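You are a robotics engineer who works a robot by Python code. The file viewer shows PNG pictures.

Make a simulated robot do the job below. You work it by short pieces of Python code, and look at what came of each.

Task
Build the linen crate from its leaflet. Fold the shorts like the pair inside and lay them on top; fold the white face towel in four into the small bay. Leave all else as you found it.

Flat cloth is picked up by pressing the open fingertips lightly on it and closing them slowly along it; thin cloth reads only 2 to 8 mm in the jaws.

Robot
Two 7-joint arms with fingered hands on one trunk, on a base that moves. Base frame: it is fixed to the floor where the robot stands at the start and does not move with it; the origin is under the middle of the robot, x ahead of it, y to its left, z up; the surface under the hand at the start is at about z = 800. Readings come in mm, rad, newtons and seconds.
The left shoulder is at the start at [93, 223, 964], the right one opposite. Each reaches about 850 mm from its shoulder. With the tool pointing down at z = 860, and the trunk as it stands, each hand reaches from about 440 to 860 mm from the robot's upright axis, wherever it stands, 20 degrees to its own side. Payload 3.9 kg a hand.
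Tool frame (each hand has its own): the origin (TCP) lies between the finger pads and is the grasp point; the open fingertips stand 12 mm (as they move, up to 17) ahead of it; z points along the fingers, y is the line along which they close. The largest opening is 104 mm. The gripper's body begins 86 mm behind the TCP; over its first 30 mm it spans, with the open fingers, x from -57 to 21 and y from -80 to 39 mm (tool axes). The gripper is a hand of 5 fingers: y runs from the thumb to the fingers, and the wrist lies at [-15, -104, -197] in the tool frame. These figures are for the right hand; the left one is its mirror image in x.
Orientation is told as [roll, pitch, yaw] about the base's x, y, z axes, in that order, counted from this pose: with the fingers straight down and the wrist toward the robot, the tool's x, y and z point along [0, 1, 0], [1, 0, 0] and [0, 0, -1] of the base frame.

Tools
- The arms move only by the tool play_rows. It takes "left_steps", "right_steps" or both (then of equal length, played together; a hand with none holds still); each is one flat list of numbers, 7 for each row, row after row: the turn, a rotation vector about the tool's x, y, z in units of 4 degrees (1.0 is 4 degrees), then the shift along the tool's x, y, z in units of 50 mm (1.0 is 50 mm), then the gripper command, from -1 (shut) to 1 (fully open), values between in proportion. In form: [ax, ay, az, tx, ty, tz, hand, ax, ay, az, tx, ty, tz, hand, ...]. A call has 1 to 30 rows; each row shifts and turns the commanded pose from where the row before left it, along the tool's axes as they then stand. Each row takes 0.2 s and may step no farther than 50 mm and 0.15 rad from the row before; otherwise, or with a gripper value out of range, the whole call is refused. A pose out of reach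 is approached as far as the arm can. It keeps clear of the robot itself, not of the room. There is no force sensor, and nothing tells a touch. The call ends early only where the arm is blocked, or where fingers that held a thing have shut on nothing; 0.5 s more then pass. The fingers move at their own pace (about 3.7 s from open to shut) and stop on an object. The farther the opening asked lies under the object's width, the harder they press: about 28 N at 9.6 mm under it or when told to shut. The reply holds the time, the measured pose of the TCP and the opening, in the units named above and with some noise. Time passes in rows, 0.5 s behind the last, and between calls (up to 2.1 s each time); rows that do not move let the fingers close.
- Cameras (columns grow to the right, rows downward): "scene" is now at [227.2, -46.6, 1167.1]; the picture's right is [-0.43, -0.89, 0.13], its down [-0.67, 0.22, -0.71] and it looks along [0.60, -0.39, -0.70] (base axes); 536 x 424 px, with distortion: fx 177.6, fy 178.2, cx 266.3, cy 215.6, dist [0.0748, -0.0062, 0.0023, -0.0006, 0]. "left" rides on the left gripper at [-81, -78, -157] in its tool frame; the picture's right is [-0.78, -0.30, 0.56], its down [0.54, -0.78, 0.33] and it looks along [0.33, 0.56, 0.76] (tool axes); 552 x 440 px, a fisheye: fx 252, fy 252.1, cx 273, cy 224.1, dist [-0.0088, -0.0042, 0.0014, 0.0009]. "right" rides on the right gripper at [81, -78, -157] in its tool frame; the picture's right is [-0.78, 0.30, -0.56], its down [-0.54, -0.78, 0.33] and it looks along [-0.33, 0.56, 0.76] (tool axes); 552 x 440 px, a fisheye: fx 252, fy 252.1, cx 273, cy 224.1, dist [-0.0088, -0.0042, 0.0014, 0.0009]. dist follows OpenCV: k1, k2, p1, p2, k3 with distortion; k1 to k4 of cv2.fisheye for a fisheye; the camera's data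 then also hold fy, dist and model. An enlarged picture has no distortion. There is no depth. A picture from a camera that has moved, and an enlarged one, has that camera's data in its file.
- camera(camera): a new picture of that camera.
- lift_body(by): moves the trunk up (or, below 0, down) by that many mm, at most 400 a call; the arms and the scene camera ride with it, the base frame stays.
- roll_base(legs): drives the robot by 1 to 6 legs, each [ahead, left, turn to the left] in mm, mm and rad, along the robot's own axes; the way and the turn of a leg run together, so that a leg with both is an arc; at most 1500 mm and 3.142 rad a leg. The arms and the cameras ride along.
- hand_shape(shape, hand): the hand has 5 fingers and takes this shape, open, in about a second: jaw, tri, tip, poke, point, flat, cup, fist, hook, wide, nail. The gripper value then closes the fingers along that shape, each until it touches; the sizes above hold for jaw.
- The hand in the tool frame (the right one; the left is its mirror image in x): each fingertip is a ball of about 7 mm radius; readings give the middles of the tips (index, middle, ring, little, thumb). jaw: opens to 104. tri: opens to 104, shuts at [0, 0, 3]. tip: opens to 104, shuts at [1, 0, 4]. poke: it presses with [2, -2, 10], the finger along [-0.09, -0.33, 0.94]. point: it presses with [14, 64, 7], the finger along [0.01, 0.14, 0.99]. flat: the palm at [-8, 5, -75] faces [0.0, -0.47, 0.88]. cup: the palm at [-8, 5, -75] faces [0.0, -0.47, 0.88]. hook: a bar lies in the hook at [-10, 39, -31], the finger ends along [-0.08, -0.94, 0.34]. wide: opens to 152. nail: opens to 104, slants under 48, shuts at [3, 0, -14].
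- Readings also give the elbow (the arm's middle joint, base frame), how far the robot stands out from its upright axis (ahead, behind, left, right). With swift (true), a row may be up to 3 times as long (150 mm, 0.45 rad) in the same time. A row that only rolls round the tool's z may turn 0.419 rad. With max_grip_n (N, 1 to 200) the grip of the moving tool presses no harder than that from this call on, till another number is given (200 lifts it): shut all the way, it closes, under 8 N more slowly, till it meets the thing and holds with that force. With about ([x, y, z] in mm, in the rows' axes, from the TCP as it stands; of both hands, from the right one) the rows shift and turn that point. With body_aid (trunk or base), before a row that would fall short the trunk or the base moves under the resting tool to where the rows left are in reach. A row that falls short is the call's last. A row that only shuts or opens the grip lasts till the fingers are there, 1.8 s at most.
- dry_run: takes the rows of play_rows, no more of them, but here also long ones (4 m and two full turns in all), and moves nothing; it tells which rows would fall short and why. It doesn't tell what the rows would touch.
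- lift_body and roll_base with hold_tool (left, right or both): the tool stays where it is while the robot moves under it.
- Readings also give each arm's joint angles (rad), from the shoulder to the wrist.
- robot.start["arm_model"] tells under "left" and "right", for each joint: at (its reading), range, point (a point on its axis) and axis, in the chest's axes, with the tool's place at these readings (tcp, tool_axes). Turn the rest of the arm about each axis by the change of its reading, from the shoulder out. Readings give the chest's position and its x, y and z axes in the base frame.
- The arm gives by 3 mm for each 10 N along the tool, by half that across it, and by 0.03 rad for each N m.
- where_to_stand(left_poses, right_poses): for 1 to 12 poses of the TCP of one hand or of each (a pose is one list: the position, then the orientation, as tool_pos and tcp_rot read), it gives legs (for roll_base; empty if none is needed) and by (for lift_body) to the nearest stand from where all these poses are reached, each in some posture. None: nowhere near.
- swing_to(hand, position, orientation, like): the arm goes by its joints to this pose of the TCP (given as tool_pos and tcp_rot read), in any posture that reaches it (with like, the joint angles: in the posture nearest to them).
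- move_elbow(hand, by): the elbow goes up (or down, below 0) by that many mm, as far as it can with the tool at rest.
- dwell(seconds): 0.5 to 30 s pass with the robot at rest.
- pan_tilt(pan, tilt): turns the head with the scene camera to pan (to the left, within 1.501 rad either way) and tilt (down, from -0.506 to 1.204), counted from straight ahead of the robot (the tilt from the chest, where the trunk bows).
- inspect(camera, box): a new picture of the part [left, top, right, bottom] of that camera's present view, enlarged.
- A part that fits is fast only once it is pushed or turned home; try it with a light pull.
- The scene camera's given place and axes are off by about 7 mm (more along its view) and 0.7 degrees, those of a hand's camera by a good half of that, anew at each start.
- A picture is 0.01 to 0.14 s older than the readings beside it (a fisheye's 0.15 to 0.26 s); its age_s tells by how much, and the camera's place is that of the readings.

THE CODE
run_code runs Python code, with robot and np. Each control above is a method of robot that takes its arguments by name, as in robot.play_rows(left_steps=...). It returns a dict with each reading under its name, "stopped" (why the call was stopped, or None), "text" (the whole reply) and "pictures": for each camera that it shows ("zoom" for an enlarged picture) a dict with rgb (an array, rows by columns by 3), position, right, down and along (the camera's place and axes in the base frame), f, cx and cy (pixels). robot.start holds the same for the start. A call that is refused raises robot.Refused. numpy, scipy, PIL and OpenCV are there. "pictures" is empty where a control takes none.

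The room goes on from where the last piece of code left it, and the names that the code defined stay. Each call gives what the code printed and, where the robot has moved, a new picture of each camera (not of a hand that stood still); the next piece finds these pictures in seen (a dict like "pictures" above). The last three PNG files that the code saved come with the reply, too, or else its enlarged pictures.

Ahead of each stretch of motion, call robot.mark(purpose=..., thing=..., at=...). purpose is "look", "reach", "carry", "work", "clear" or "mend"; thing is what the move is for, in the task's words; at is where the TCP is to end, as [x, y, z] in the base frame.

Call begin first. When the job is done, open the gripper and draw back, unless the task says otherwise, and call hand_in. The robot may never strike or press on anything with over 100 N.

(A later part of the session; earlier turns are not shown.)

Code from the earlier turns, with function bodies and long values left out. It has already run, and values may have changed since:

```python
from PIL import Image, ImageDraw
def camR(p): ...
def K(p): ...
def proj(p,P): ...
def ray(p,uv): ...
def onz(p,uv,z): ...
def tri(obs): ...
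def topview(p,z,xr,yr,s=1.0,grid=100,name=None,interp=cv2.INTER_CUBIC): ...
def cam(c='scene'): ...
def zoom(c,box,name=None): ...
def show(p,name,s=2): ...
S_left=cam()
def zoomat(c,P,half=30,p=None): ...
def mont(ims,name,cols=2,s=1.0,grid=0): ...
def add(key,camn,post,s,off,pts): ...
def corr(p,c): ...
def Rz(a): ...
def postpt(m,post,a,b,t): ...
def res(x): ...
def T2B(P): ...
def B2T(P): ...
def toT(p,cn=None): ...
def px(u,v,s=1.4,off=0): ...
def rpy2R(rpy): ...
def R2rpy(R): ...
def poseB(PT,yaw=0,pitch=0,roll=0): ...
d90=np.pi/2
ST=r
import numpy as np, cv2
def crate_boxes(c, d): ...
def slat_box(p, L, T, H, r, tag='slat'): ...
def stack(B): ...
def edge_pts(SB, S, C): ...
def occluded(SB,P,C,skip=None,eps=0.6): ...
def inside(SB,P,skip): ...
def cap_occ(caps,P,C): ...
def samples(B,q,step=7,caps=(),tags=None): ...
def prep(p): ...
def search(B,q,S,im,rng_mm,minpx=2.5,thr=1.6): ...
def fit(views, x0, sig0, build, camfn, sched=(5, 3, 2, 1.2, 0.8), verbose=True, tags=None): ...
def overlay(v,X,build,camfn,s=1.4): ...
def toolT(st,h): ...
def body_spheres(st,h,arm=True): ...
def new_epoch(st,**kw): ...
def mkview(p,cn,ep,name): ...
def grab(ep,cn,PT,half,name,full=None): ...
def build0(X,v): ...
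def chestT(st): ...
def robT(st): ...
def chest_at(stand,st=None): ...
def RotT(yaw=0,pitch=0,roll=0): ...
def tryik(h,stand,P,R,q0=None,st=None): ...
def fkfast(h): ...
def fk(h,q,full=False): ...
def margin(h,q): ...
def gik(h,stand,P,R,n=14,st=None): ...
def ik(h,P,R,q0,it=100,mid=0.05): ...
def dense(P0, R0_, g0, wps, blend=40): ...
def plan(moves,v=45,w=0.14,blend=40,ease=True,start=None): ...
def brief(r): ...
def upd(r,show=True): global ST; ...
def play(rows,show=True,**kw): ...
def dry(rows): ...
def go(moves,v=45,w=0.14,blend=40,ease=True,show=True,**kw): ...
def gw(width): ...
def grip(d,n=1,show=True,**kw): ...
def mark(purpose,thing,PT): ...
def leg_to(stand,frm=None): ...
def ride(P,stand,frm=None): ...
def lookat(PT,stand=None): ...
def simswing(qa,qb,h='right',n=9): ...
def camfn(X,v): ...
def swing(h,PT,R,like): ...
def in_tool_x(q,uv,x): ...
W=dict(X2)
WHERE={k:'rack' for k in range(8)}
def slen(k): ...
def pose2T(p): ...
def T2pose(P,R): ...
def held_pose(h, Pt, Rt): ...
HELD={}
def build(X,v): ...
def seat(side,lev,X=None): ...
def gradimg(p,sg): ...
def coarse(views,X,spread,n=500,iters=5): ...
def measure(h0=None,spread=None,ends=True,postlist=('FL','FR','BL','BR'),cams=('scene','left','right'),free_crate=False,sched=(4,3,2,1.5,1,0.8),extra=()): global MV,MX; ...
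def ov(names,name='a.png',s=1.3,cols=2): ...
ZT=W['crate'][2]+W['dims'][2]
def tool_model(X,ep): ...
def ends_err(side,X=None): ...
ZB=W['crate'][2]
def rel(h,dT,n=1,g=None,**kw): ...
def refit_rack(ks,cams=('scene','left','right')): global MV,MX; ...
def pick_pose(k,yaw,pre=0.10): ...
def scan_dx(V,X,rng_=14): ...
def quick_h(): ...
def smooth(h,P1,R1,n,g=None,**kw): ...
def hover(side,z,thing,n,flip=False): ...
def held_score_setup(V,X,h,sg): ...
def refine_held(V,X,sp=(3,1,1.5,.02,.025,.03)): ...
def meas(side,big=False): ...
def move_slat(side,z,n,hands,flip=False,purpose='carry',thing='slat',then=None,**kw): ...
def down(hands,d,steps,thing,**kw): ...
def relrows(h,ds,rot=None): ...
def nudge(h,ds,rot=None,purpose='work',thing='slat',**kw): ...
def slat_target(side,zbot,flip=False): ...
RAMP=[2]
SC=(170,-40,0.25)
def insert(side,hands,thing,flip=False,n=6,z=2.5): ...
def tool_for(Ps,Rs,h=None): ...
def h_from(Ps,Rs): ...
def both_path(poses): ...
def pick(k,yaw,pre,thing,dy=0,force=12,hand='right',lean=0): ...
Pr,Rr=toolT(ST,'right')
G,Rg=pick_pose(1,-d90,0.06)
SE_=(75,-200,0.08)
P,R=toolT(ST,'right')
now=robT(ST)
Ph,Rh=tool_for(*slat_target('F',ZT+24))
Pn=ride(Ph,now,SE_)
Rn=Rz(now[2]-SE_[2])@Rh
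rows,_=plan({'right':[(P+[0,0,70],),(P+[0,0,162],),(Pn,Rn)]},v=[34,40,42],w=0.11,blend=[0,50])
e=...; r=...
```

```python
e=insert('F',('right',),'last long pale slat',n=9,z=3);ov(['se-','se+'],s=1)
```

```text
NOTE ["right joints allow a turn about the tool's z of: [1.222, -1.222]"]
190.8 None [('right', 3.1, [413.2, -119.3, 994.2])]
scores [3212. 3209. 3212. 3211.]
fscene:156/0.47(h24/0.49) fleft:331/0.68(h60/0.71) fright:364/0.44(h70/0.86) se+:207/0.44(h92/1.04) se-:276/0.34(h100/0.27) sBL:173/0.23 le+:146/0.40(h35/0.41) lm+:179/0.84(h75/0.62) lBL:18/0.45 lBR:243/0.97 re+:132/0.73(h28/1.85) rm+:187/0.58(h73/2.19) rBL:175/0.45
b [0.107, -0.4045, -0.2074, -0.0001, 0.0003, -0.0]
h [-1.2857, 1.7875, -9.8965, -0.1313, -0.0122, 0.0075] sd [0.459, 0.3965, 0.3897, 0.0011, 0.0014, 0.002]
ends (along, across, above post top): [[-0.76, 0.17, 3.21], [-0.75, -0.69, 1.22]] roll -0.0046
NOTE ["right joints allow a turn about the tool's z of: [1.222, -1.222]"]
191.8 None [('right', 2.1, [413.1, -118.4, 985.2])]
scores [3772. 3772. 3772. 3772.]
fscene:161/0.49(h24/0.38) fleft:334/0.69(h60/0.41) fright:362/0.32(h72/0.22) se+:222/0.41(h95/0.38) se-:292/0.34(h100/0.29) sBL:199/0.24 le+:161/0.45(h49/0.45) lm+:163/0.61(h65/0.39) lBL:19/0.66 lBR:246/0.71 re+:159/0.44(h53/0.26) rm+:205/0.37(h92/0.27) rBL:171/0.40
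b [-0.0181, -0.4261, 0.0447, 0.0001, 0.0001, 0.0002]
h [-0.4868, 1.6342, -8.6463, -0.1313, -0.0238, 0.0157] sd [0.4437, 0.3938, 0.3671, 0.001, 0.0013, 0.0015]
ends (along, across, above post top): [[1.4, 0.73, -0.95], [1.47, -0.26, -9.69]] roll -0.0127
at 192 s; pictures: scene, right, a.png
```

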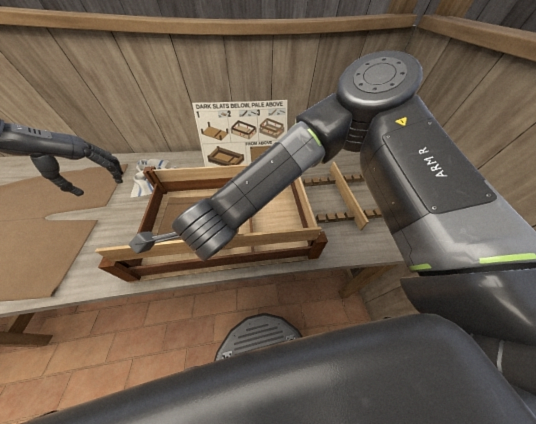

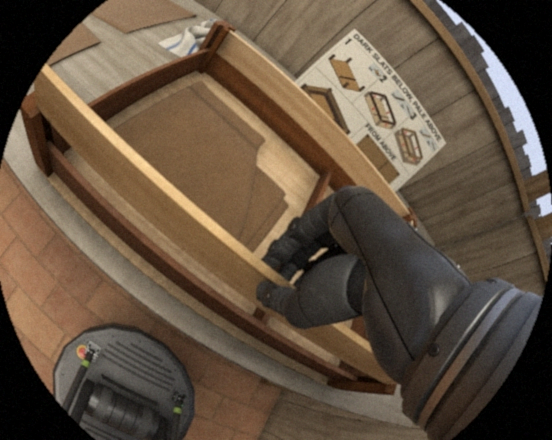

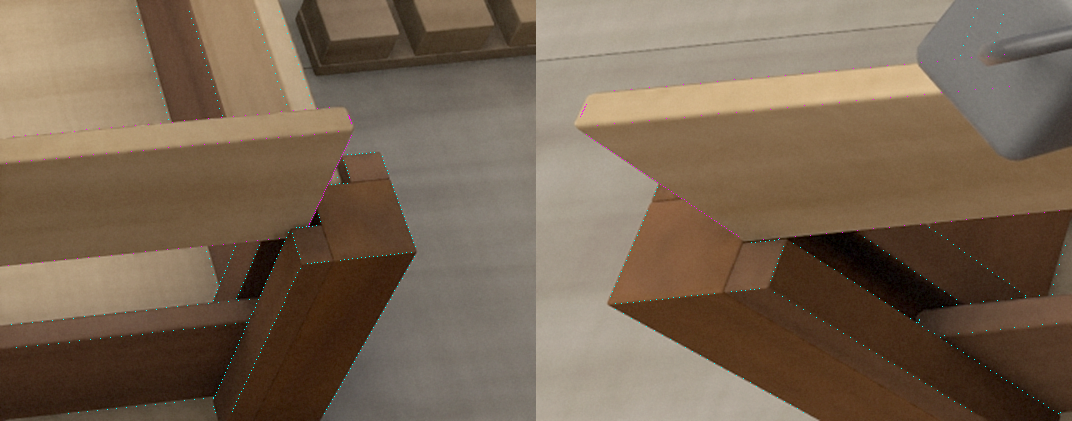

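```python
nudge('right',[[0.3,-1.5,0],[0,0,-2],[0,0,-3]],rot=[[0,0,0],[-0.007,0,0],[-0.007,0,0]],thing='last long pale slat');e=meas('F');ov(['se-','se+'],s=1)
```

```text
NOTE ["right joints allow a turn about the tool's z of: [1.222, -1.222]"]
192.7 None 2.3 [413.1, -120.1, 980.1] [-0.021, -0.004, 0.134]
scores [3612. 3614. 3614. 3612.]
fscene:166/0.49(h24/0.44) fleft:327/0.71(h59/0.55) fright:364/0.34(h72/0.17) se+:230/0.65(h95/0.78) se-:285/0.36(h96/0.30) sBL:226/0.41 le+:157/0.47(h50/0.47) lm+:170/0.49(h72/0.22) lBL:15/0.85 lBR:244/0.68 re+:147/0.44(h49/0.36) rm+:203/0.59(h90/0.43) rBL:169/0.39
b [0.174, -0.1934, 0.0324, 0.0002, 0.0004, -0.0006]
h [-0.4017, 1.7906, -8.6575, -0.1341, -0.0208, 0.015] sd [0.4412, 0.3947, 0.3735, 0.001, 0.0013, 0.0016]
ends (along, across, above post top): [[-0.56, -0.55, -10.2], [-0.56, 0.5, -10.58]] roll -0.0086
at 193 s; pictures: scene, right, a.png
```

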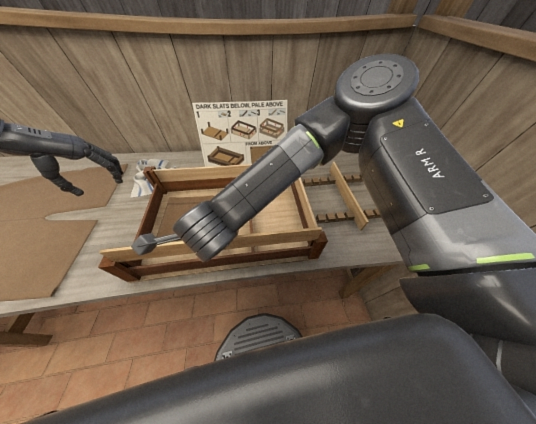

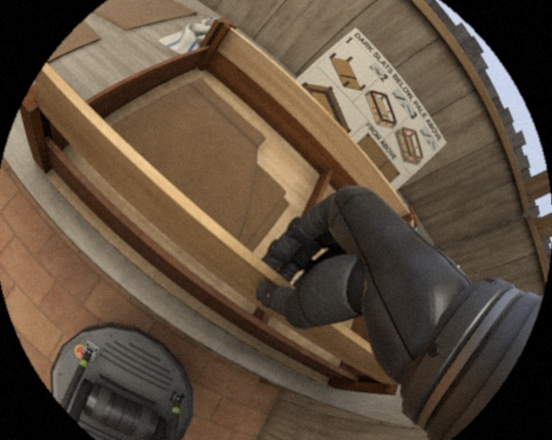

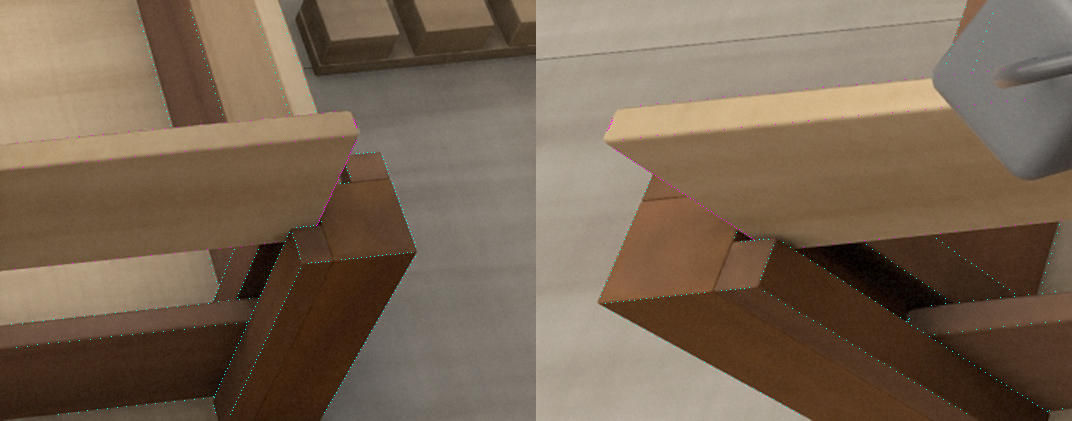

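```python
move_slat('F',ZB+60-1.5,6,('right',),purpose='work',thing='last long pale slat');e=meas('F');print('above base',e[:,2]+ZT-ZB)
assert (e[:,2]+ZT-ZB).max()<63.5
mark('clear','last long pale slat',[413,-120,990])
grip({'right':gw(22)},show=False);WHERE[1]=('F',1)
Pr,Rr=toolT(ST,'right')
W['s3']=np.array([671.9,-638.3,841.0,0.001,-0.001,0.115])
G,Rg=pick_pose(3,-d90,0.05);print(G)
mark('reach','last short pale slat',G+[0,0,35])
rows,_=plan({'right':[([Pr[0]+5,Pr[1],995],),([G[0],G[1],980],Rg),(G+[0,0,35],)]},blend=[35,45]);dry(rows);play(rows)
refit_rack([3])
```

```text
NOTE ["right joints allow a turn about the tool's z of: [1.222, -1.571]"]
194.0 None [('right', 2.7, [412.7, -119.8, 926.1])]
scores [3294. 3453. 3308. 3464.]
fscene:179/0.53(h17/0.29) fleft:340/0.68(h55/0.54) fright:302/0.45(h70/0.16) se+:241/0.38(h68/0.34) se-:311/0.34(h70/0.23) sBL:208/0.26 le+:171/0.31(h53/0.31) lm+:155/0.63(h79/0.32) lBL:18/0.54 lBR:244/0.84 re+:127/0.51(h39/0.38) rm+:111/0.40(h91/0.37) rBL:180/0.38
b [-0.1774, -0.154, -0.0404, 0.0, 0.0, 0.0008]
h [-0.3355, 1.8537, -8.3473, -0.1294, -0.0267, 0.013] sd [0.4535, 0.4091, 0.4101, 0.0011, 0.0015, 0.0015]
ends (along, across, above post top): [[-0.39, 0.98, -63.53], [-0.39, -0.32, -64.95]] roll 0.0022
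above base [61.33 59.92]
NOTE ["right joints allow a turn about the tool's z of: [1.222, -1.571]"]
[ 671.64 -639.81  858.  ]
DRY 18 every row is in reach
right fingertips at the last pose, as now bent (base frame): [[409.0, -851.0, 889.0], [393.0, -846.0, 889.0], [376.0, -841.0, 893.0], [362.0, -838.0, 904.0], [414.0, -814.0, 890.0]]
NOTE ["right joints allow a turn about the tool's z of: [0.698, -1.396]"]
t=200.0 stop=None rob=[79.705, -204.449, 0.076]
 l P=[529.3, 138.2, 1095.3] rpy=[-0.003, -0.002, -1.026] w=59.0 q=[1.99, 1.15, -1.84, 1.59, 2.16, -1.17, -0.74] el=[197.0, 319.0, 1261.0]
 r P=[671.7, -639.6, 893.2] rpy=[0.003, 0.005, -1.52] w=21.8 q=[1.63, 0.76, -2.07, 1.1, 1.21, -1.42, 2.06] el=[381.0, -618.0, 1207.0]
b [-0.468, -0.084, -0.271, -0.0, 0.0, 0.001]
3 [673.93, -637.616, 840.19, 0.004, -0.001, 0.138]
at 200 s; pictures: scene, right, 1071_zoom.png, 1073_zoom.png, 1074_zoom.png
```

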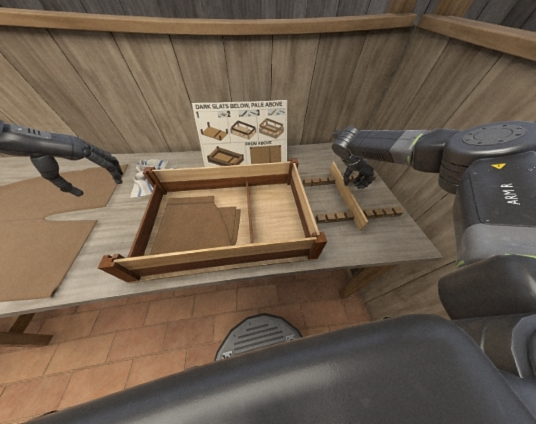

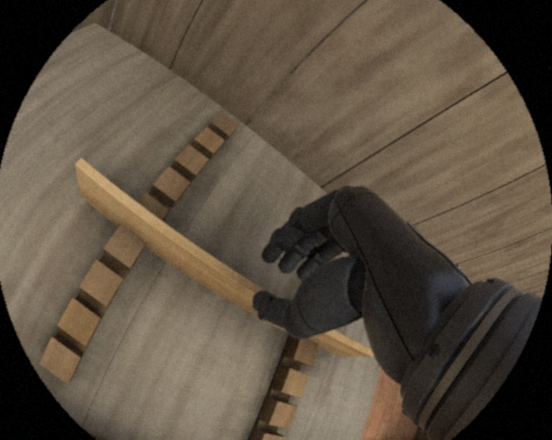

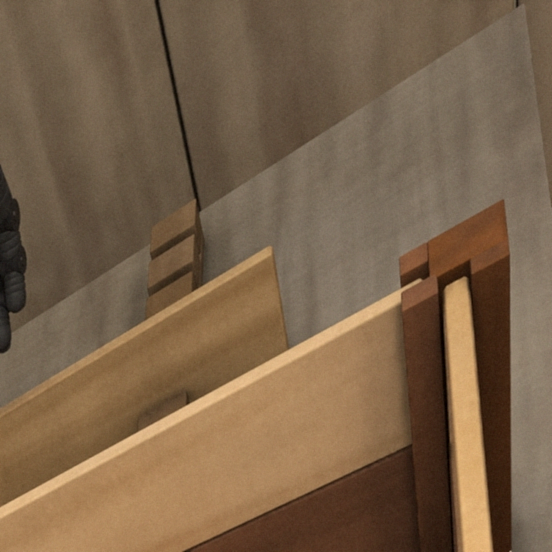

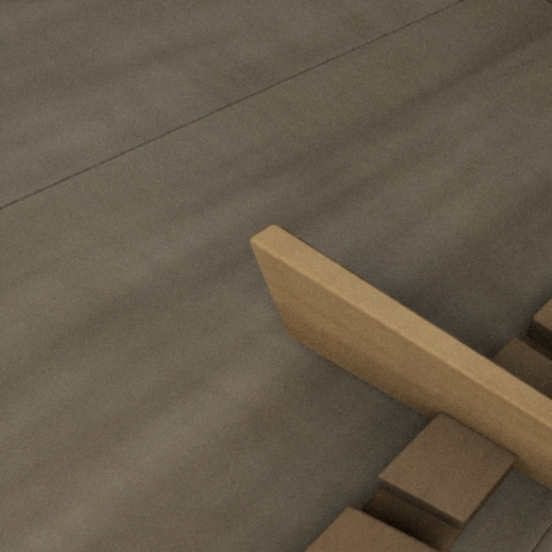

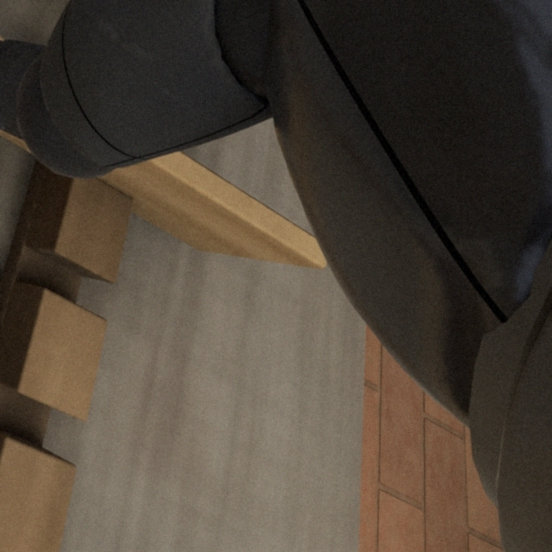

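```python
W['s3'][0]=672.5
pick(3,-d90,0.05,'last short pale slat',lean=0.06,dy=-1)
HELD['h']=np.array([-1,1.5,-4.5,-0.11,0.01,0.01])
P,R=toolT(ST,'right');now=robT(ST)
Ph,Rh=tool_for(*slat_target('L',ZT+22,True))
Pn=ride(Ph,now,SC);Rn=Rz(now[2]-SC[2])@Rh
mark('carry','last short pale slat',Ph)
RAMP[0]=3
rows,_=plan({'right':[(P+[0,-3,70],),(P+[0,0,160],),((P+Pn)/2*[1,1,0]+[0,0,1020],RotT(0.0)),(Pn,Rn)]},v=[25,42,45,45],w=0.145,blend=[0,50,60])
RAMP[0]=2
dry(rows);r=play(rows);print(ST['right_fingertips'])
if not r['stopped']:
    upd(robot.roll_base(legs=[leg_to(SC)]));upd(robot.dwell(seconds=0.5),False)
    e=meas('L',True);ov(['se+','re+','le+','le-'],s=1)
```

```text
NOTE ["right joints allow a turn about the tool's z of: [0.524, -1.396]"]
NOTE ["right joints allow a turn about the tool's z of: [0.524, -1.396]"]
202.7 None 2.7 [[5.3, 7.1, 4.2], [-11.1, 6.6, 2.7], [-28.4, 4.8, 0.6], [-43.0, 4.2, -11.9], [0.7, -13.2, 3.2]]
DRY 29 every row is in reach
right fingertips at the last pose, as now bent (base frame): [[481.0, -240.0, 1003.0], [496.0, -248.0, 1004.0], [511.0, -256.0, 1006.0], [524.0, -263.0, 1019.0], [478.0, -261.0, 1004.0]]
NOTE ["right joints allow a turn about the tool's z of: [2.793, -1.222]"]
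t=209.7 stop=None rob=[79.705, -204.449, 0.076]
 l P=[529.3, 139.1, 1095.0] rpy=[-0.003, -0.002, -1.027] w=59.0 q=[2.0, 1.14, -1.84, 1.59, 2.16, -1.17, -0.74] el=[198.0, 319.0, 1260.0]
 r P=[539.8, -66.1, 1006.7] rpy=[0.007, -0.009, 1.505] w=2.5 q=[1.68, 0.24, -1.7, 1.44, 1.87, -0.84, -0.31] el=[440.0, -458.0, 1231.0]
[[5.3, 7.1, 4.2], [-11.1, 6.6, 2.7], [-27.4, 3.7, 0.8], [-42.3, 2.5, -12.9], [0.1, -11.6, 2.7]]
t=211.9 stop=None rob=[167.046, -41.646, 0.252]
 l P=[551.2, 376.9, 1095.2] rpy=[-0.004, -0.002, -0.854] w=59.0 q=[2.0, 1.14, -1.84, 1.59, 2.16, -1.17, -0.74] el=[194.0, 498.0, 1261.0]
 r P=[596.7, 176.8, 1006.8] rpy=[0.007, -0.009, 1.678] w=1.5 q=[1.68, 0.24, -1.7, 1.44, 1.86, -0.84, -0.31] el=[566.0, -226.0, 1231.0]
scores [4527. 4528. 4527. 4528.]
fscene:217/0.45(h20/0.50) fleft:367/0.53(h54/0.49) fright:205/0.30(h61/0.18) se+:260/0.55(h65/0.61) se-:119/0.33(h1/0.22) sBL:217/0.50(h17/0.64) le+:221/0.52(h36/0.14) le-:276/0.31(h95/0.18) lm+:282/0.51(h87/0.32) lFR:149/0.56 lBL:356/0.37(h120/0.39) lBR:173/0.69 re+:175/0.35(h60/0.49) rm+:189/0.32(h103/0.32)
b [-0.1466, -0.0571, 0.3196, 0.0002, 0.0001, -0.0]
h [0.0546, 2.4383, -4.027, -0.1097, 0.0116, -0.0048] sd [0.3991, 0.4131, 0.3296, 0.0009, 0.0009, 0.0014]
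ends (along, across, above post top): [[-4.17, 1.06, 20.23], [-4.17, 0.05, 21.53]] roll -0.0131
at 212 s; pictures: scene, right, left, a.png
```

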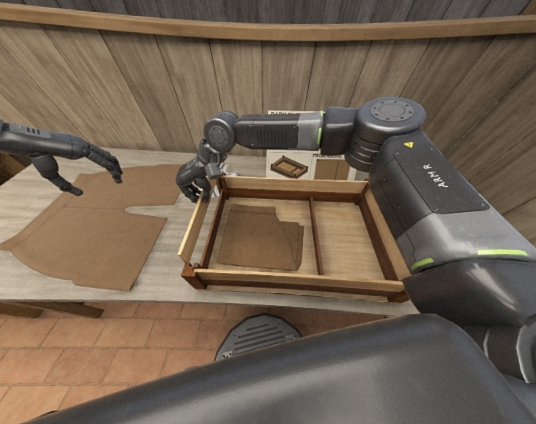

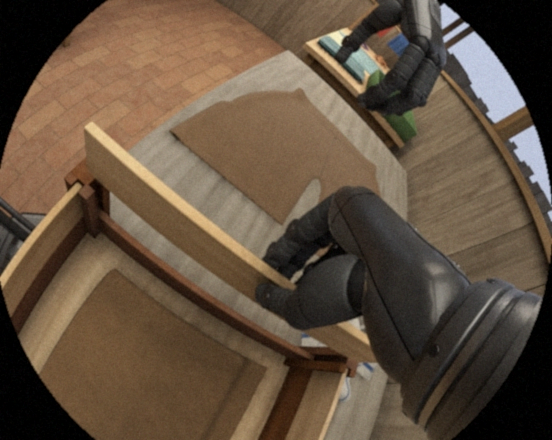

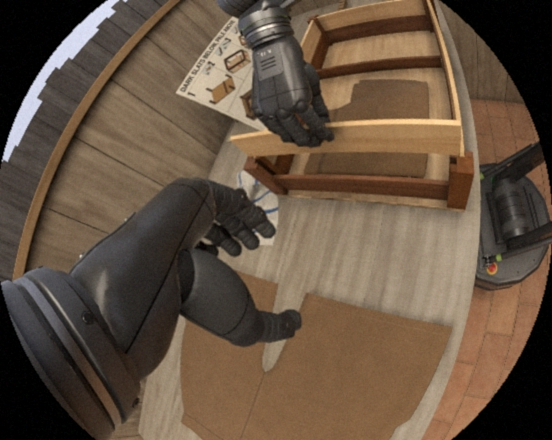

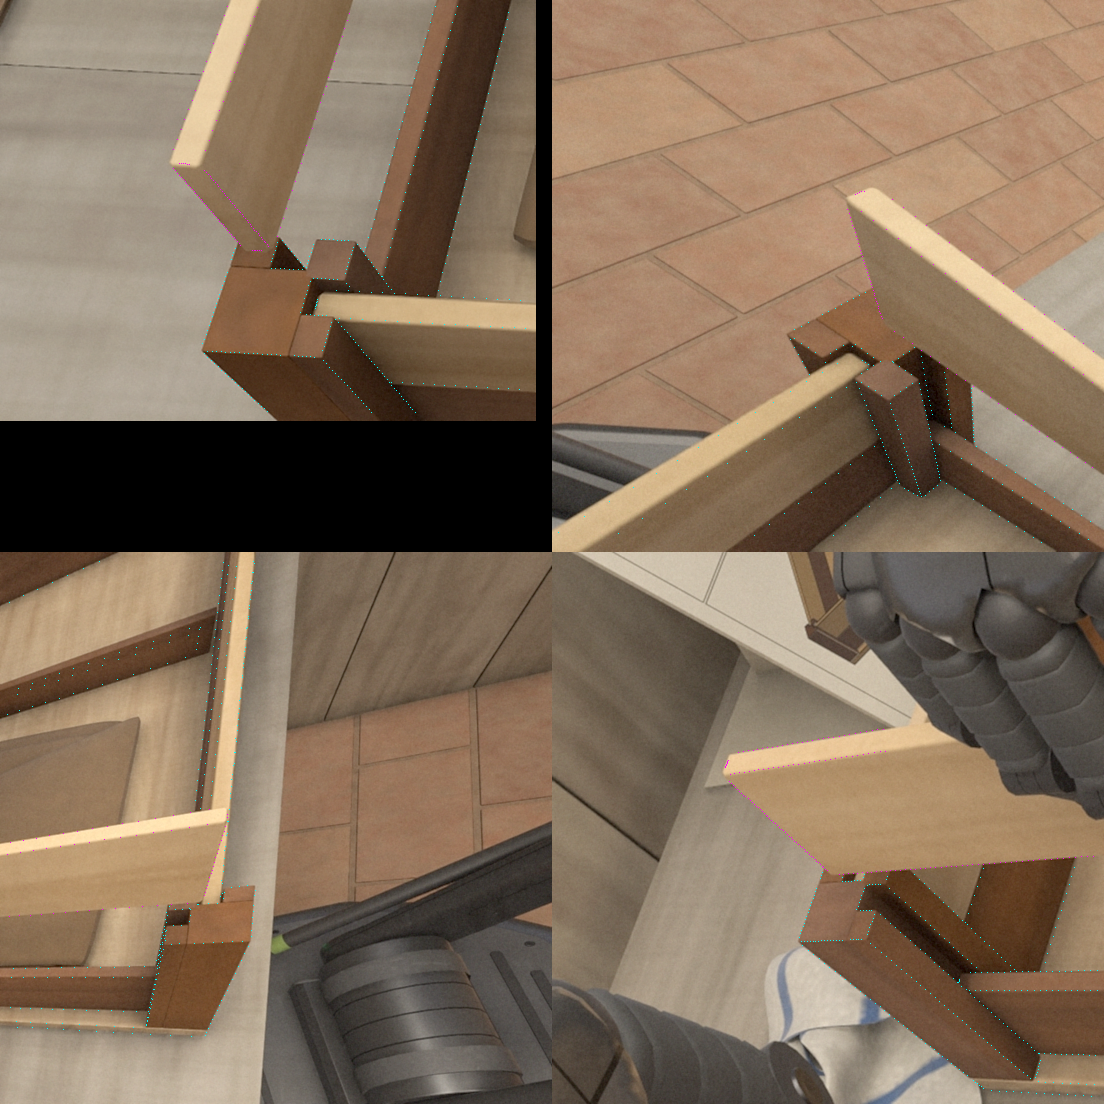

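```python
print(ST['time'])
e=insert('L',('right',),'last short pale slat',True,n=6,z=2.5);ov(['se+','re+'],s=1)
```

```text
212.4
NOTE ["right joints allow a turn about the tool's z of: [2.793, -1.222]"]
214.0 None [('right', 1.7, [601.6, 177.2, 988.5])]
scores [3657. 3657. 3657. 3657.]
fscene:205/0.42(h20/0.54) fleft:353/0.51(h52/0.47) fright:204/0.31(h61/0.21) se+:272/0.48(h74/0.67) se-:120/0.30(h1/0.31) le+:224/0.52(h37/0.16) le-:271/0.34(h96/0.25) lm+:300/0.46(h89/0.35) lFR:147/0.55 lBR:162/0.63 re+:169/0.28(h60/0.29) rm+:192/0.38(h103/0.48)
b [-0.3491, 0.0038, 0.3217, -0.0001, 0.0004, -0.0002]
h [0.1293, 2.5403, -3.9698, -0.1106, 0.0134, -0.0066] sd [0.4046, 0.417, 0.3385, 0.0009, 0.001, 0.0016]
ends (along, across, above post top): [[0.43, 0.58, 2.11], [0.42, -0.74, 3.66]] roll -0.0035
NOTE ["right joints allow a turn about the tool's z of: [2.618, -1.222]"]
215.0 None [('right', 1.7, [600.9, 177.5, 978.3])]
scores [3460. 3459. 3460. 3459.]
fscene:202/0.40(h18/0.40) fleft:350/0.52(h51/0.52) fright:195/0.29(h59/0.21) se+:263/0.36(h60/0.22) se-:122/0.35(h3/1.59) le+:215/0.55(h36/0.16) le-:267/0.46(h90/0.37) lm+:300/0.47(h86/0.28) lFR:149/0.52 lBR:164/0.73 re+:175/0.45(h58/0.38) rm+:195/0.46(h104/0.57)
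b [-0.4046, 0.3911, 0.3838, -0.0001, 0.0002, 0.0001]
h [0.0033, 2.7418, -2.8744, -0.1106, 0.0134, -0.0061] sd [0.4083, 0.4174, 0.3409, 0.001, 0.0011, 0.0016]
ends (along, across, above post top): [[-0.61, -0.86, -5.65], [-0.62, 0.79, -6.61]] roll 0.0058
at 215 s; pictures: scene, right, a.png
```

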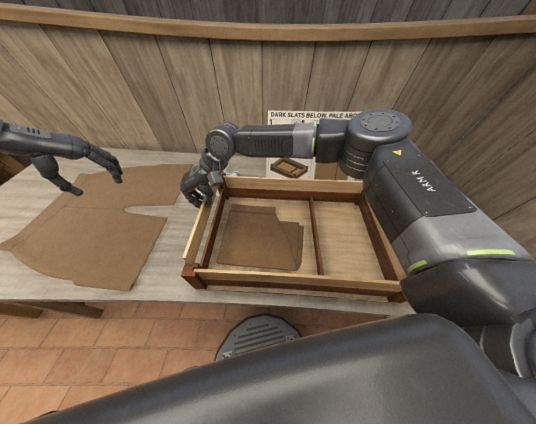

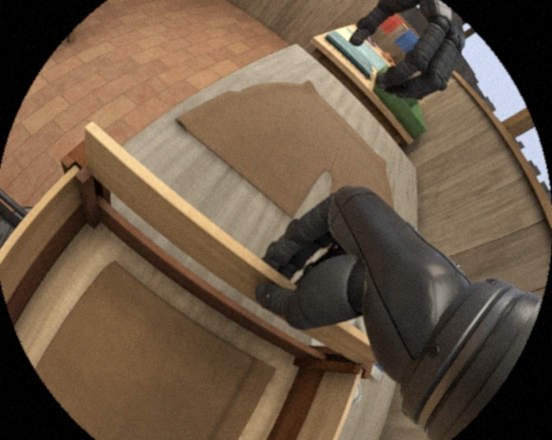

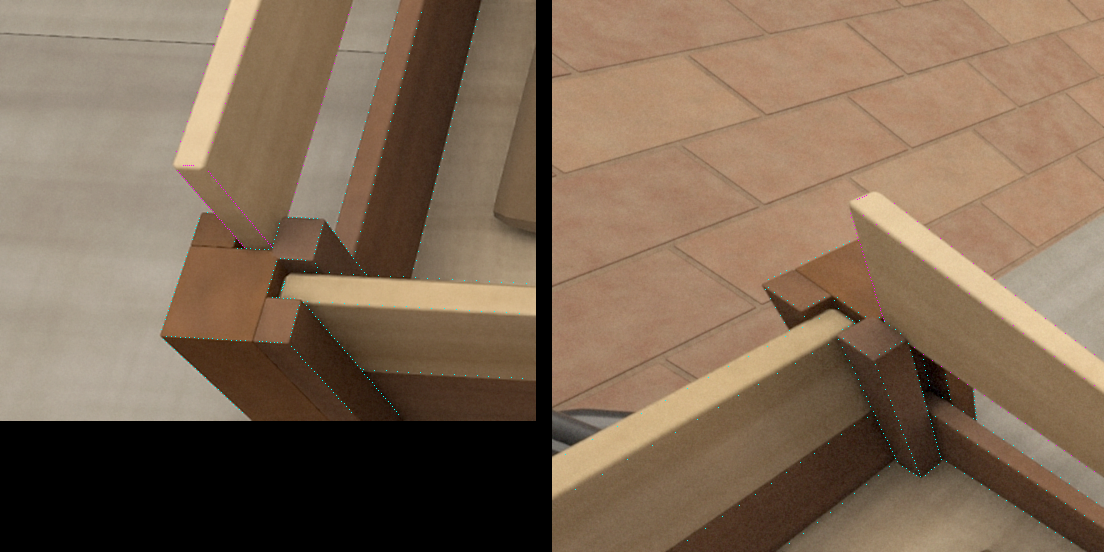

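```python
move_slat('L',ZB+60-1.5,6,('right',),True,purpose='work',thing='last short pale slat');e=meas('L');print('above base',e[:,2]+ZT-ZB)
assert (e[:,2]+ZT-ZB).max()<63.5
mark('clear','last short pale slat',[600,177,1010])
grip({'right':gw(30)},show=False);WHERE[3]=('L',1)
Pr,Rr=toolT(ST,'right')
go({'right':[([Pr[0],Pr[1],1020],None,gw(50))]})
def mosaic(cn,z,xr,yr,s=1.5,tile=200,name=None,grid=50):
    f=cam(cn);base=topview(toT(f,cn),z,xr,yr,s,grid=0).astype(np.float32);H,Wd=base.shape[:2]
    xs=np.arange(xr[1],xr[0],-1/s);ys=np.arange(yr[1],yr[0],-1/s);Xg,Yg=np.meshgrid(xs,ys,indexing='ij');G=np.stack([Xg,Yg,np.full_like(Xg,z)],-1)
    qf=toT(f,cn);acc=base*1e-3;ws=np.full((H,Wd),1e-3,np.float32);fh,fw=f['rgb'].shape[:2]
    nx=int(np.ceil((xr[1]-xr[0])/tile));ny=int(np.ceil((yr[1]-yr[0])/tile));ex=np.linspace(*xr,nx+1);ey=np.linspace(*yr,ny+1)
    for i in range(nx):
        for j in range(ny):
            c=proj(qf,np.array([[x,y,z] for x in(ex[i],ex[i+1]) for y in(ey[j],ey[j+1])]));l,t=np.maximum(c.min(0)-3,0);r_,b=np.minimum(c.max(0)+3,[fw,fh])
            if r_-l<12 or b-t<12: continue
            try: zq=toT(zoom(cn,[l,t,r_,b]),cn)
            except Exception: continue
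            uv=proj(zq,G).astype(np.float32);zh,zw=zq['rgb'].shape[:2]
            w=np.clip(np.minimum(np.minimum(uv[...,0],zw-1-uv[...,0]),np.minimum(uv[...,1],zh-1-uv[...,1]))/15,0,1)
            w*=np.exp(-(((Xg-(ex[i]+ex[i+1])/2)/tile)**2+((Yg-(ey[j]+ey[j+1])/2)/tile)**2)*4)*10
            im=cv2.remap(np.ascontiguousarray(zq['rgb']),np.clip(uv[...,0],-5,2000),np.clip(uv[...,1],-5,2000),cv2.INTER_LINEAR).astype(np.float32)
            acc+=im*w[...,None];ws+=w
    im=(acc/ws[...,None]).clip(0,255).astype(np.uint8);raw=im.copy()
    if grid:
        for x in range(int(np.ceil(xr[0]/grid))*grid,int(xr[1]),grid):
            r=int((xr[1]-x)*s);im[r:r+1,::7]=(0,255,255);cv2.putText(im,str(x),(2,r-2),0,0.4,(255,255,0),1)
        for y in range(int(np.ceil(yr[0]/grid))*grid,int(yr[1]),grid):
            c=int((yr[1]-y)*s);im[::7,c:c+1]=(0,255,255);cv2.putText(im,str(y),(c+2,12),0,0.4,(255,255,0),1)
    if name: Image.fromarray(im).save(name)
    return raw
mosaic('scene',826,(420,820),(-240,200),2.2,220,'a.png')
mosaic('scene',804,(340,1130),(150,960),1.4,270,'b.png');
```

```text
NOTE ["right joints allow a turn about the tool's z of: [2.618, -1.047]"]
216.7 None [('right', 2.3, [600.7, 178.0, 921.1])]
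scores [2912. 2912. 2913. 2912.]
fscene:162/0.37(h12/0.45) fleft:302/0.51(h34/0.47) fright:162/0.41(h50/0.26) se+:276/0.49(h30/0.53) se-:38/1.01(h2/1.33) le+:181/0.42(h30/0.23) le-:285/0.32(h56/0.25) lm+:225/0.43(h71/0.18) lFR:148/0.60 lBR:103/0.98 re+:145/0.44(h40/0.27) rm+:165/0.44(h103/0.40)
b [0.1198, 0.0463, 0.303, 0.0001, 0.0002, -0.0003]
h [-1.1511, 3.2214, -4.222, -0.1121, 0.0065, -0.0005] sd [0.5085, 0.4338, 0.3613, 0.0011, 0.0014, 0.0016]
ends (along, across, above post top): [[0.93, 0.85, -63.95], [0.93, -1.1, -65.54]] roll 0.0026
above base [60.91 59.33]
NOTE ["right joints allow a turn about the tool's z of: [2.618, -1.047]"]
NOTE ["right joints allow a turn about the tool's z of: [2.443, -1.222]"]
t=219.8 stop=None rob=[166.987, -41.775, 0.252]
 l P=[551.3, 377.4, 1094.8] rpy=[-0.004, -0.002, -0.854] w=59.0 q=[1.99, 1.14, -1.84, 1.59, 2.16, -1.17, -0.74] el=[194.0, 498.0, 1262.0]
 r P=[602.3, 176.6, 1019.7] rpy=[0.01, 0.004, 1.678] w=48.5 q=[1.69, 0.23, -1.67, 1.4, 1.88, -0.89, -0.33] el=[565.0, -223.0, 1236.0]
at 220 s; pictures: scene, right, a.png, b.png
```

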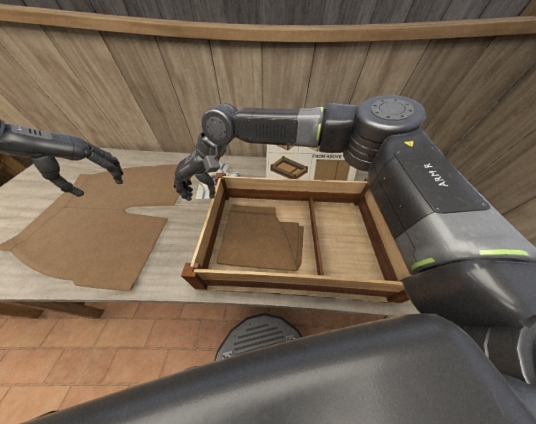

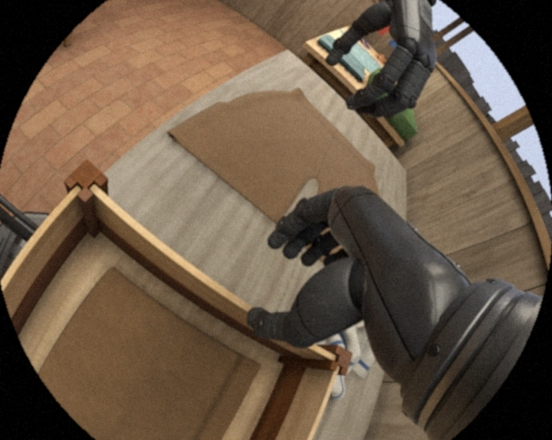

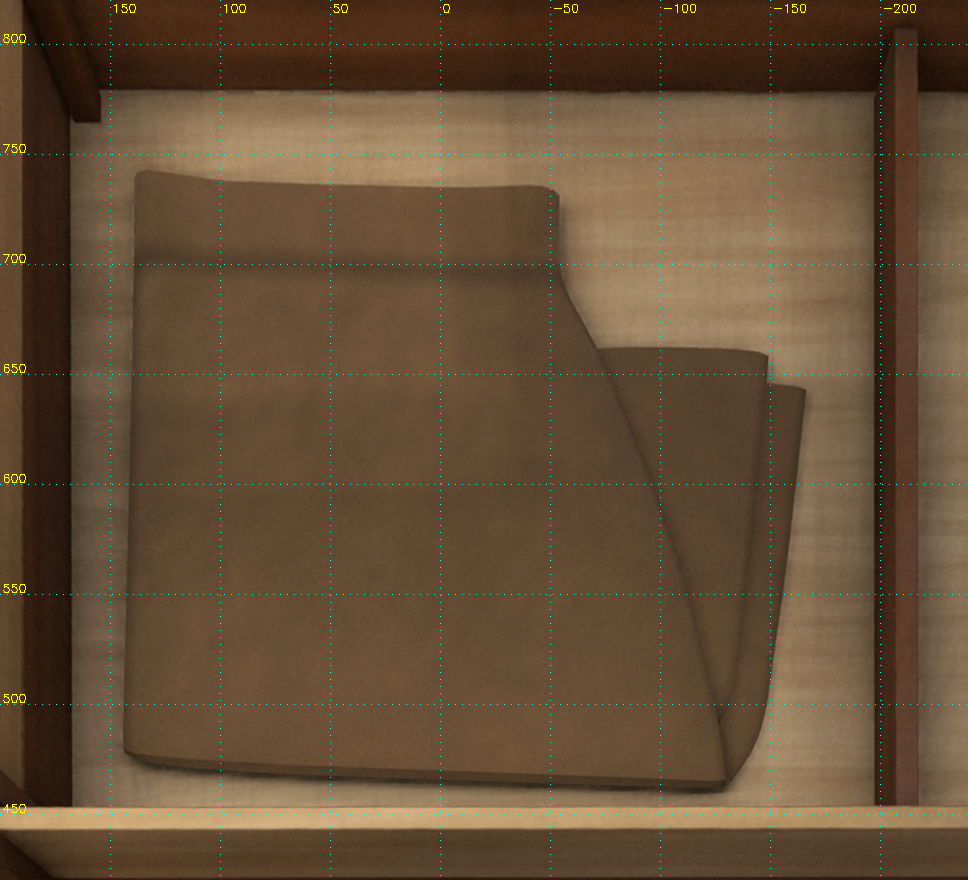

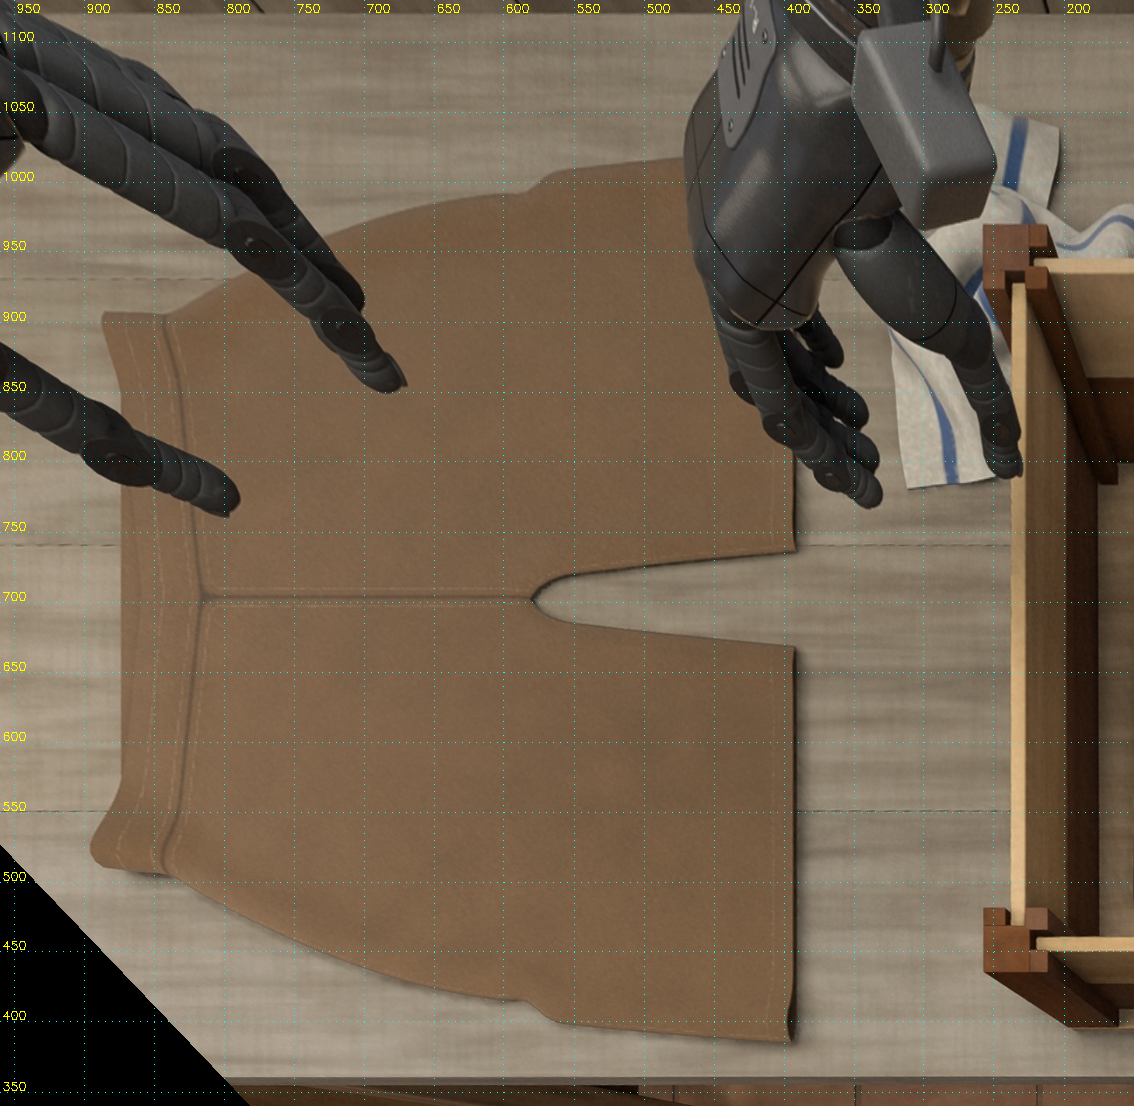

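```python
def stand_of(res):
    r=robT(ST).copy()
    if res.get('legs') is None: return None
    for a,l,t in res['legs']:
        if abs(t)>1e-6: d=np.array([[np.sin(t),-(1-np.cos(t))],[1-np.cos(t),np.sin(t)]])/t@[a,l]
        else: d=np.array([a,l])
        r[:2]+=Rz(r[2])[:2,:2]@d;r[2]+=t
    return r.round(2),res.get('by')
for x in (900,1000,1050,1100,1150,1250):
    res=robot.where_to_stand(right_poses=[poseB([x,420,810])],left_poses=[poseB([x-110,850,810])])
    print(x,res['text'].replace('\n',' '),stand_of(res))
print(ST['trunk travel left (down, up)'],ST['stands out'],chestT(ST)[0])
z1_=zoom('left',[440,120,552,300]);z2_=zoom('right',[0,150,90,330])
mont([z1_,z2_],'a.png',s=1.3)
```

```text
900 legs: [[300.0, 375.0, 0.0]] by: 0.0 (array([364.23, 396.08,   0.25]), 0.0)
1000 legs: [[375.0, 525.0, 0.0], [0.0, 0.0, -0.262]] by: 0.0 (array([399.54, 560.03,  -0.01]), 0.0)
1050 legs: [[375.0, 525.0, 0.0], [0.0, 0.0, -0.262]] by: 0.0 (array([399.54, 560.03,  -0.01]), 0.0)
1100 legs: None by: None None
1150 legs: None by: None None
1250 legs: None by: None None
[-320.0, 72.0] [540.0, 350.0, 580.0, 340.0] [ 146.36  -42.78 1207.1 ]
at 220 s; pictures: scene, a.png
```

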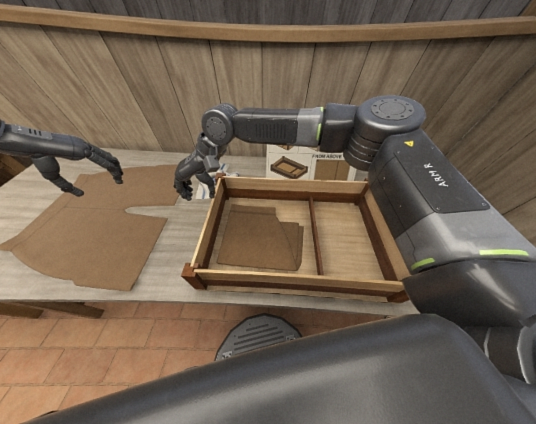

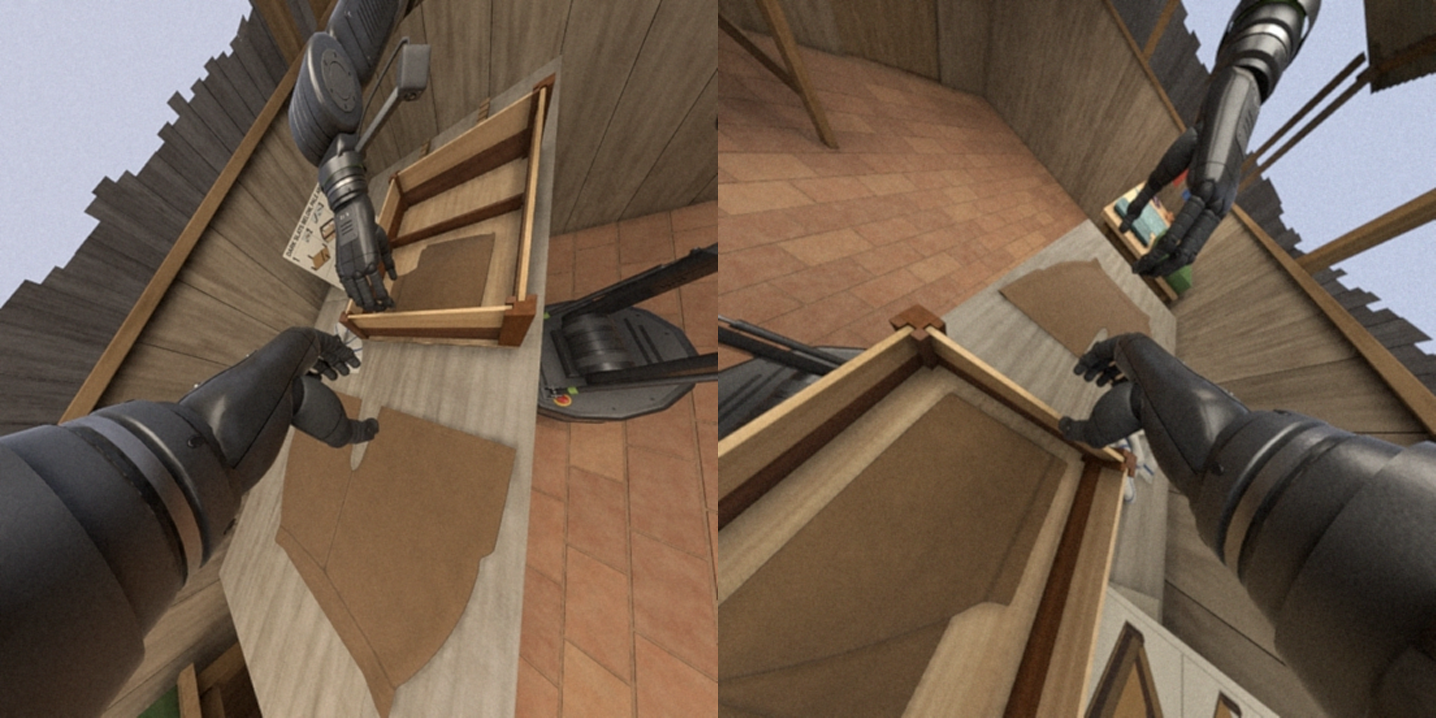

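```python
SG_=(335,630,0.0);now=robT(ST)
for h,P,stand,pit in [('right',[990,425,812],SG_,0),('left',[877,848,812],SG_,0),('right',[854,425,1000],SG_,0),('left',[844,848,905],SG_,0),('right',[430,425,822],(45,630,0),-0.4),('left',[540,848,822],(45,630,0),-0.4)]:
    q,ep,er,el,w=tryik(h,stand,P,RotT(0,pit),[1.5,0.4,-1.7,1.3,1.1,-1.0,1.0]);print(h,P,q,round(ep,1),el.round(),w.round())
print(RotT(0,-0.4)[:,2])
Dz=Rz(now[2]-SG_[2])
a=ride([975,425,990],now,SG_);b=ride([870,848,990],now,SG_)
mark('reach','far leg of the shorts',[975,425,990])
rows,_=plan({'right':[(a,Dz@RotT(0),gw(40))],'left':[(b,Dz@RotT(0),gw(40))]});dry(rows)
s=toT(cam('scene'),'scene');print('legs of the table',onz(toT(S_left,'scene'),[(193,281),(168,258)],0))
```

```text
right [990, 425, 812] [ 1.16  0.49 -1.42  1.03  0.83 -0.81  0.77] 0.0 [ 626.  275. 1088.] [ 574. -225. -186.]
left [877, 848, 812] [ 1.08  0.78 -1.47  1.62  0.6  -0.97  1.12] 0.0 [ 570. 1075. 1087.] [ 462.  229. -188.]
right [854, 425, 1000] [ 1.51  0.91 -1.5   1.91  0.97 -1.26  1.09] 0.0 [ 569.  167. 1192.] [ 435. -225.   -1.]
left [844, 848, 905] [ 1.27  0.91 -1.49  1.9   0.74 -1.15  1.15] 0.0 [ 560. 1105. 1137.] [427. 228. -96.]
right [430, 425, 822] [ 0.58  1.05 -1.45  2.24 -0.41 -1.19  1.67] 0.0 [ 161.  138. 1057.] [ 237. -224. -240.]
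left [540, 848, 822] [ 0.79  0.92 -1.42  1.94 -0.17 -1.01  1.57] 0.0 [ 214. 1108. 1054.] [ 348.  229. -236.]
[ 0.39  0.   -0.92]
DRY 13 every row is in reach
left fingertips at the last pose, as now bent (base frame): [[733.0, 55.0, 987.0], [734.0, 72.0, 987.0], [736.0, 87.0, 991.0], [740.0, 103.0, 1003.0], [659.0, 68.0, 988.0]]
right fingertips at the last pose, as now bent (base frame): [[791.0, -362.0, 985.0], [789.0, -379.0, 985.0], [787.0, -396.0, 988.0], [788.0, -411.0, 1000.0], [725.0, -361.0, 986.0]]
legs of the table [[ 413.63 1067.9     0.  ]
 [ 425.5  1440.08    0.  ]]
at 220 s; pictures: scene
```

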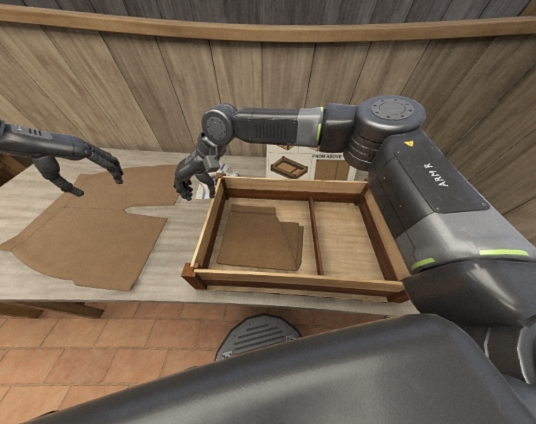

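```python
r=play(rows,max_grip_n=25)
l1=leg_to((215,560,0.0));l2=leg_to(SG_,(215,560,0.0));print(l1,l2)
r=upd(robot.roll_base(legs=[l1,l2]))
r=upd(robot.pan_tilt(pan=0.0,tilt=1.0),False)
mosaic('scene',804,(340,1130),(150,960),1.4,270,'b.png');
```

```text
NOTE ["left joints allow a turn about the tool's z of: [3.316, -2.443]", "right joints allow a turn about the tool's z of: [1.571, -1.396]"]
t=223.7 stop=None rob=[167.022, -41.869, 0.252]
 l P=[631.0, 301.6, 990.4] rpy=[0.0, -0.005, 0.25] w=40.5 q=[1.93, 0.83, -2.08, 1.86, 1.09, -0.96, 1.24] el=[287.0, 459.0, 1274.0]
 r P=[838.0, -79.0, 988.3] rpy=[0.002, 0.003, 0.254] w=40.5 q=[1.84, 0.59, -2.05, 1.35, 1.32, -0.84, 0.94] el=[549.0, -344.0, 1264.0]
[123.4100880419624, 592.6596256122527, -0.2515] [120.0, 70.0, 0.0]
t=228.9 stop=None rob=[336.692, 629.8, -0.004]
 l P=[871.6, 843.5, 991.1] rpy=[-0.002, -0.002, -0.004] w=40.5 q=[1.93, 0.83, -2.07, 1.86, 1.09, -0.96, 1.24] el=[580.0, 1084.0, 1274.0]
 r P=[974.2, 422.6, 989.0] rpy=[0.002, 0.004, -0.005] w=40.5 q=[1.84, 0.59, -2.05, 1.36, 1.32, -0.84, 0.95] el=[628.0, 239.0, 1265.0]
at 230 s; pictures: scene, right, left, b.png
```

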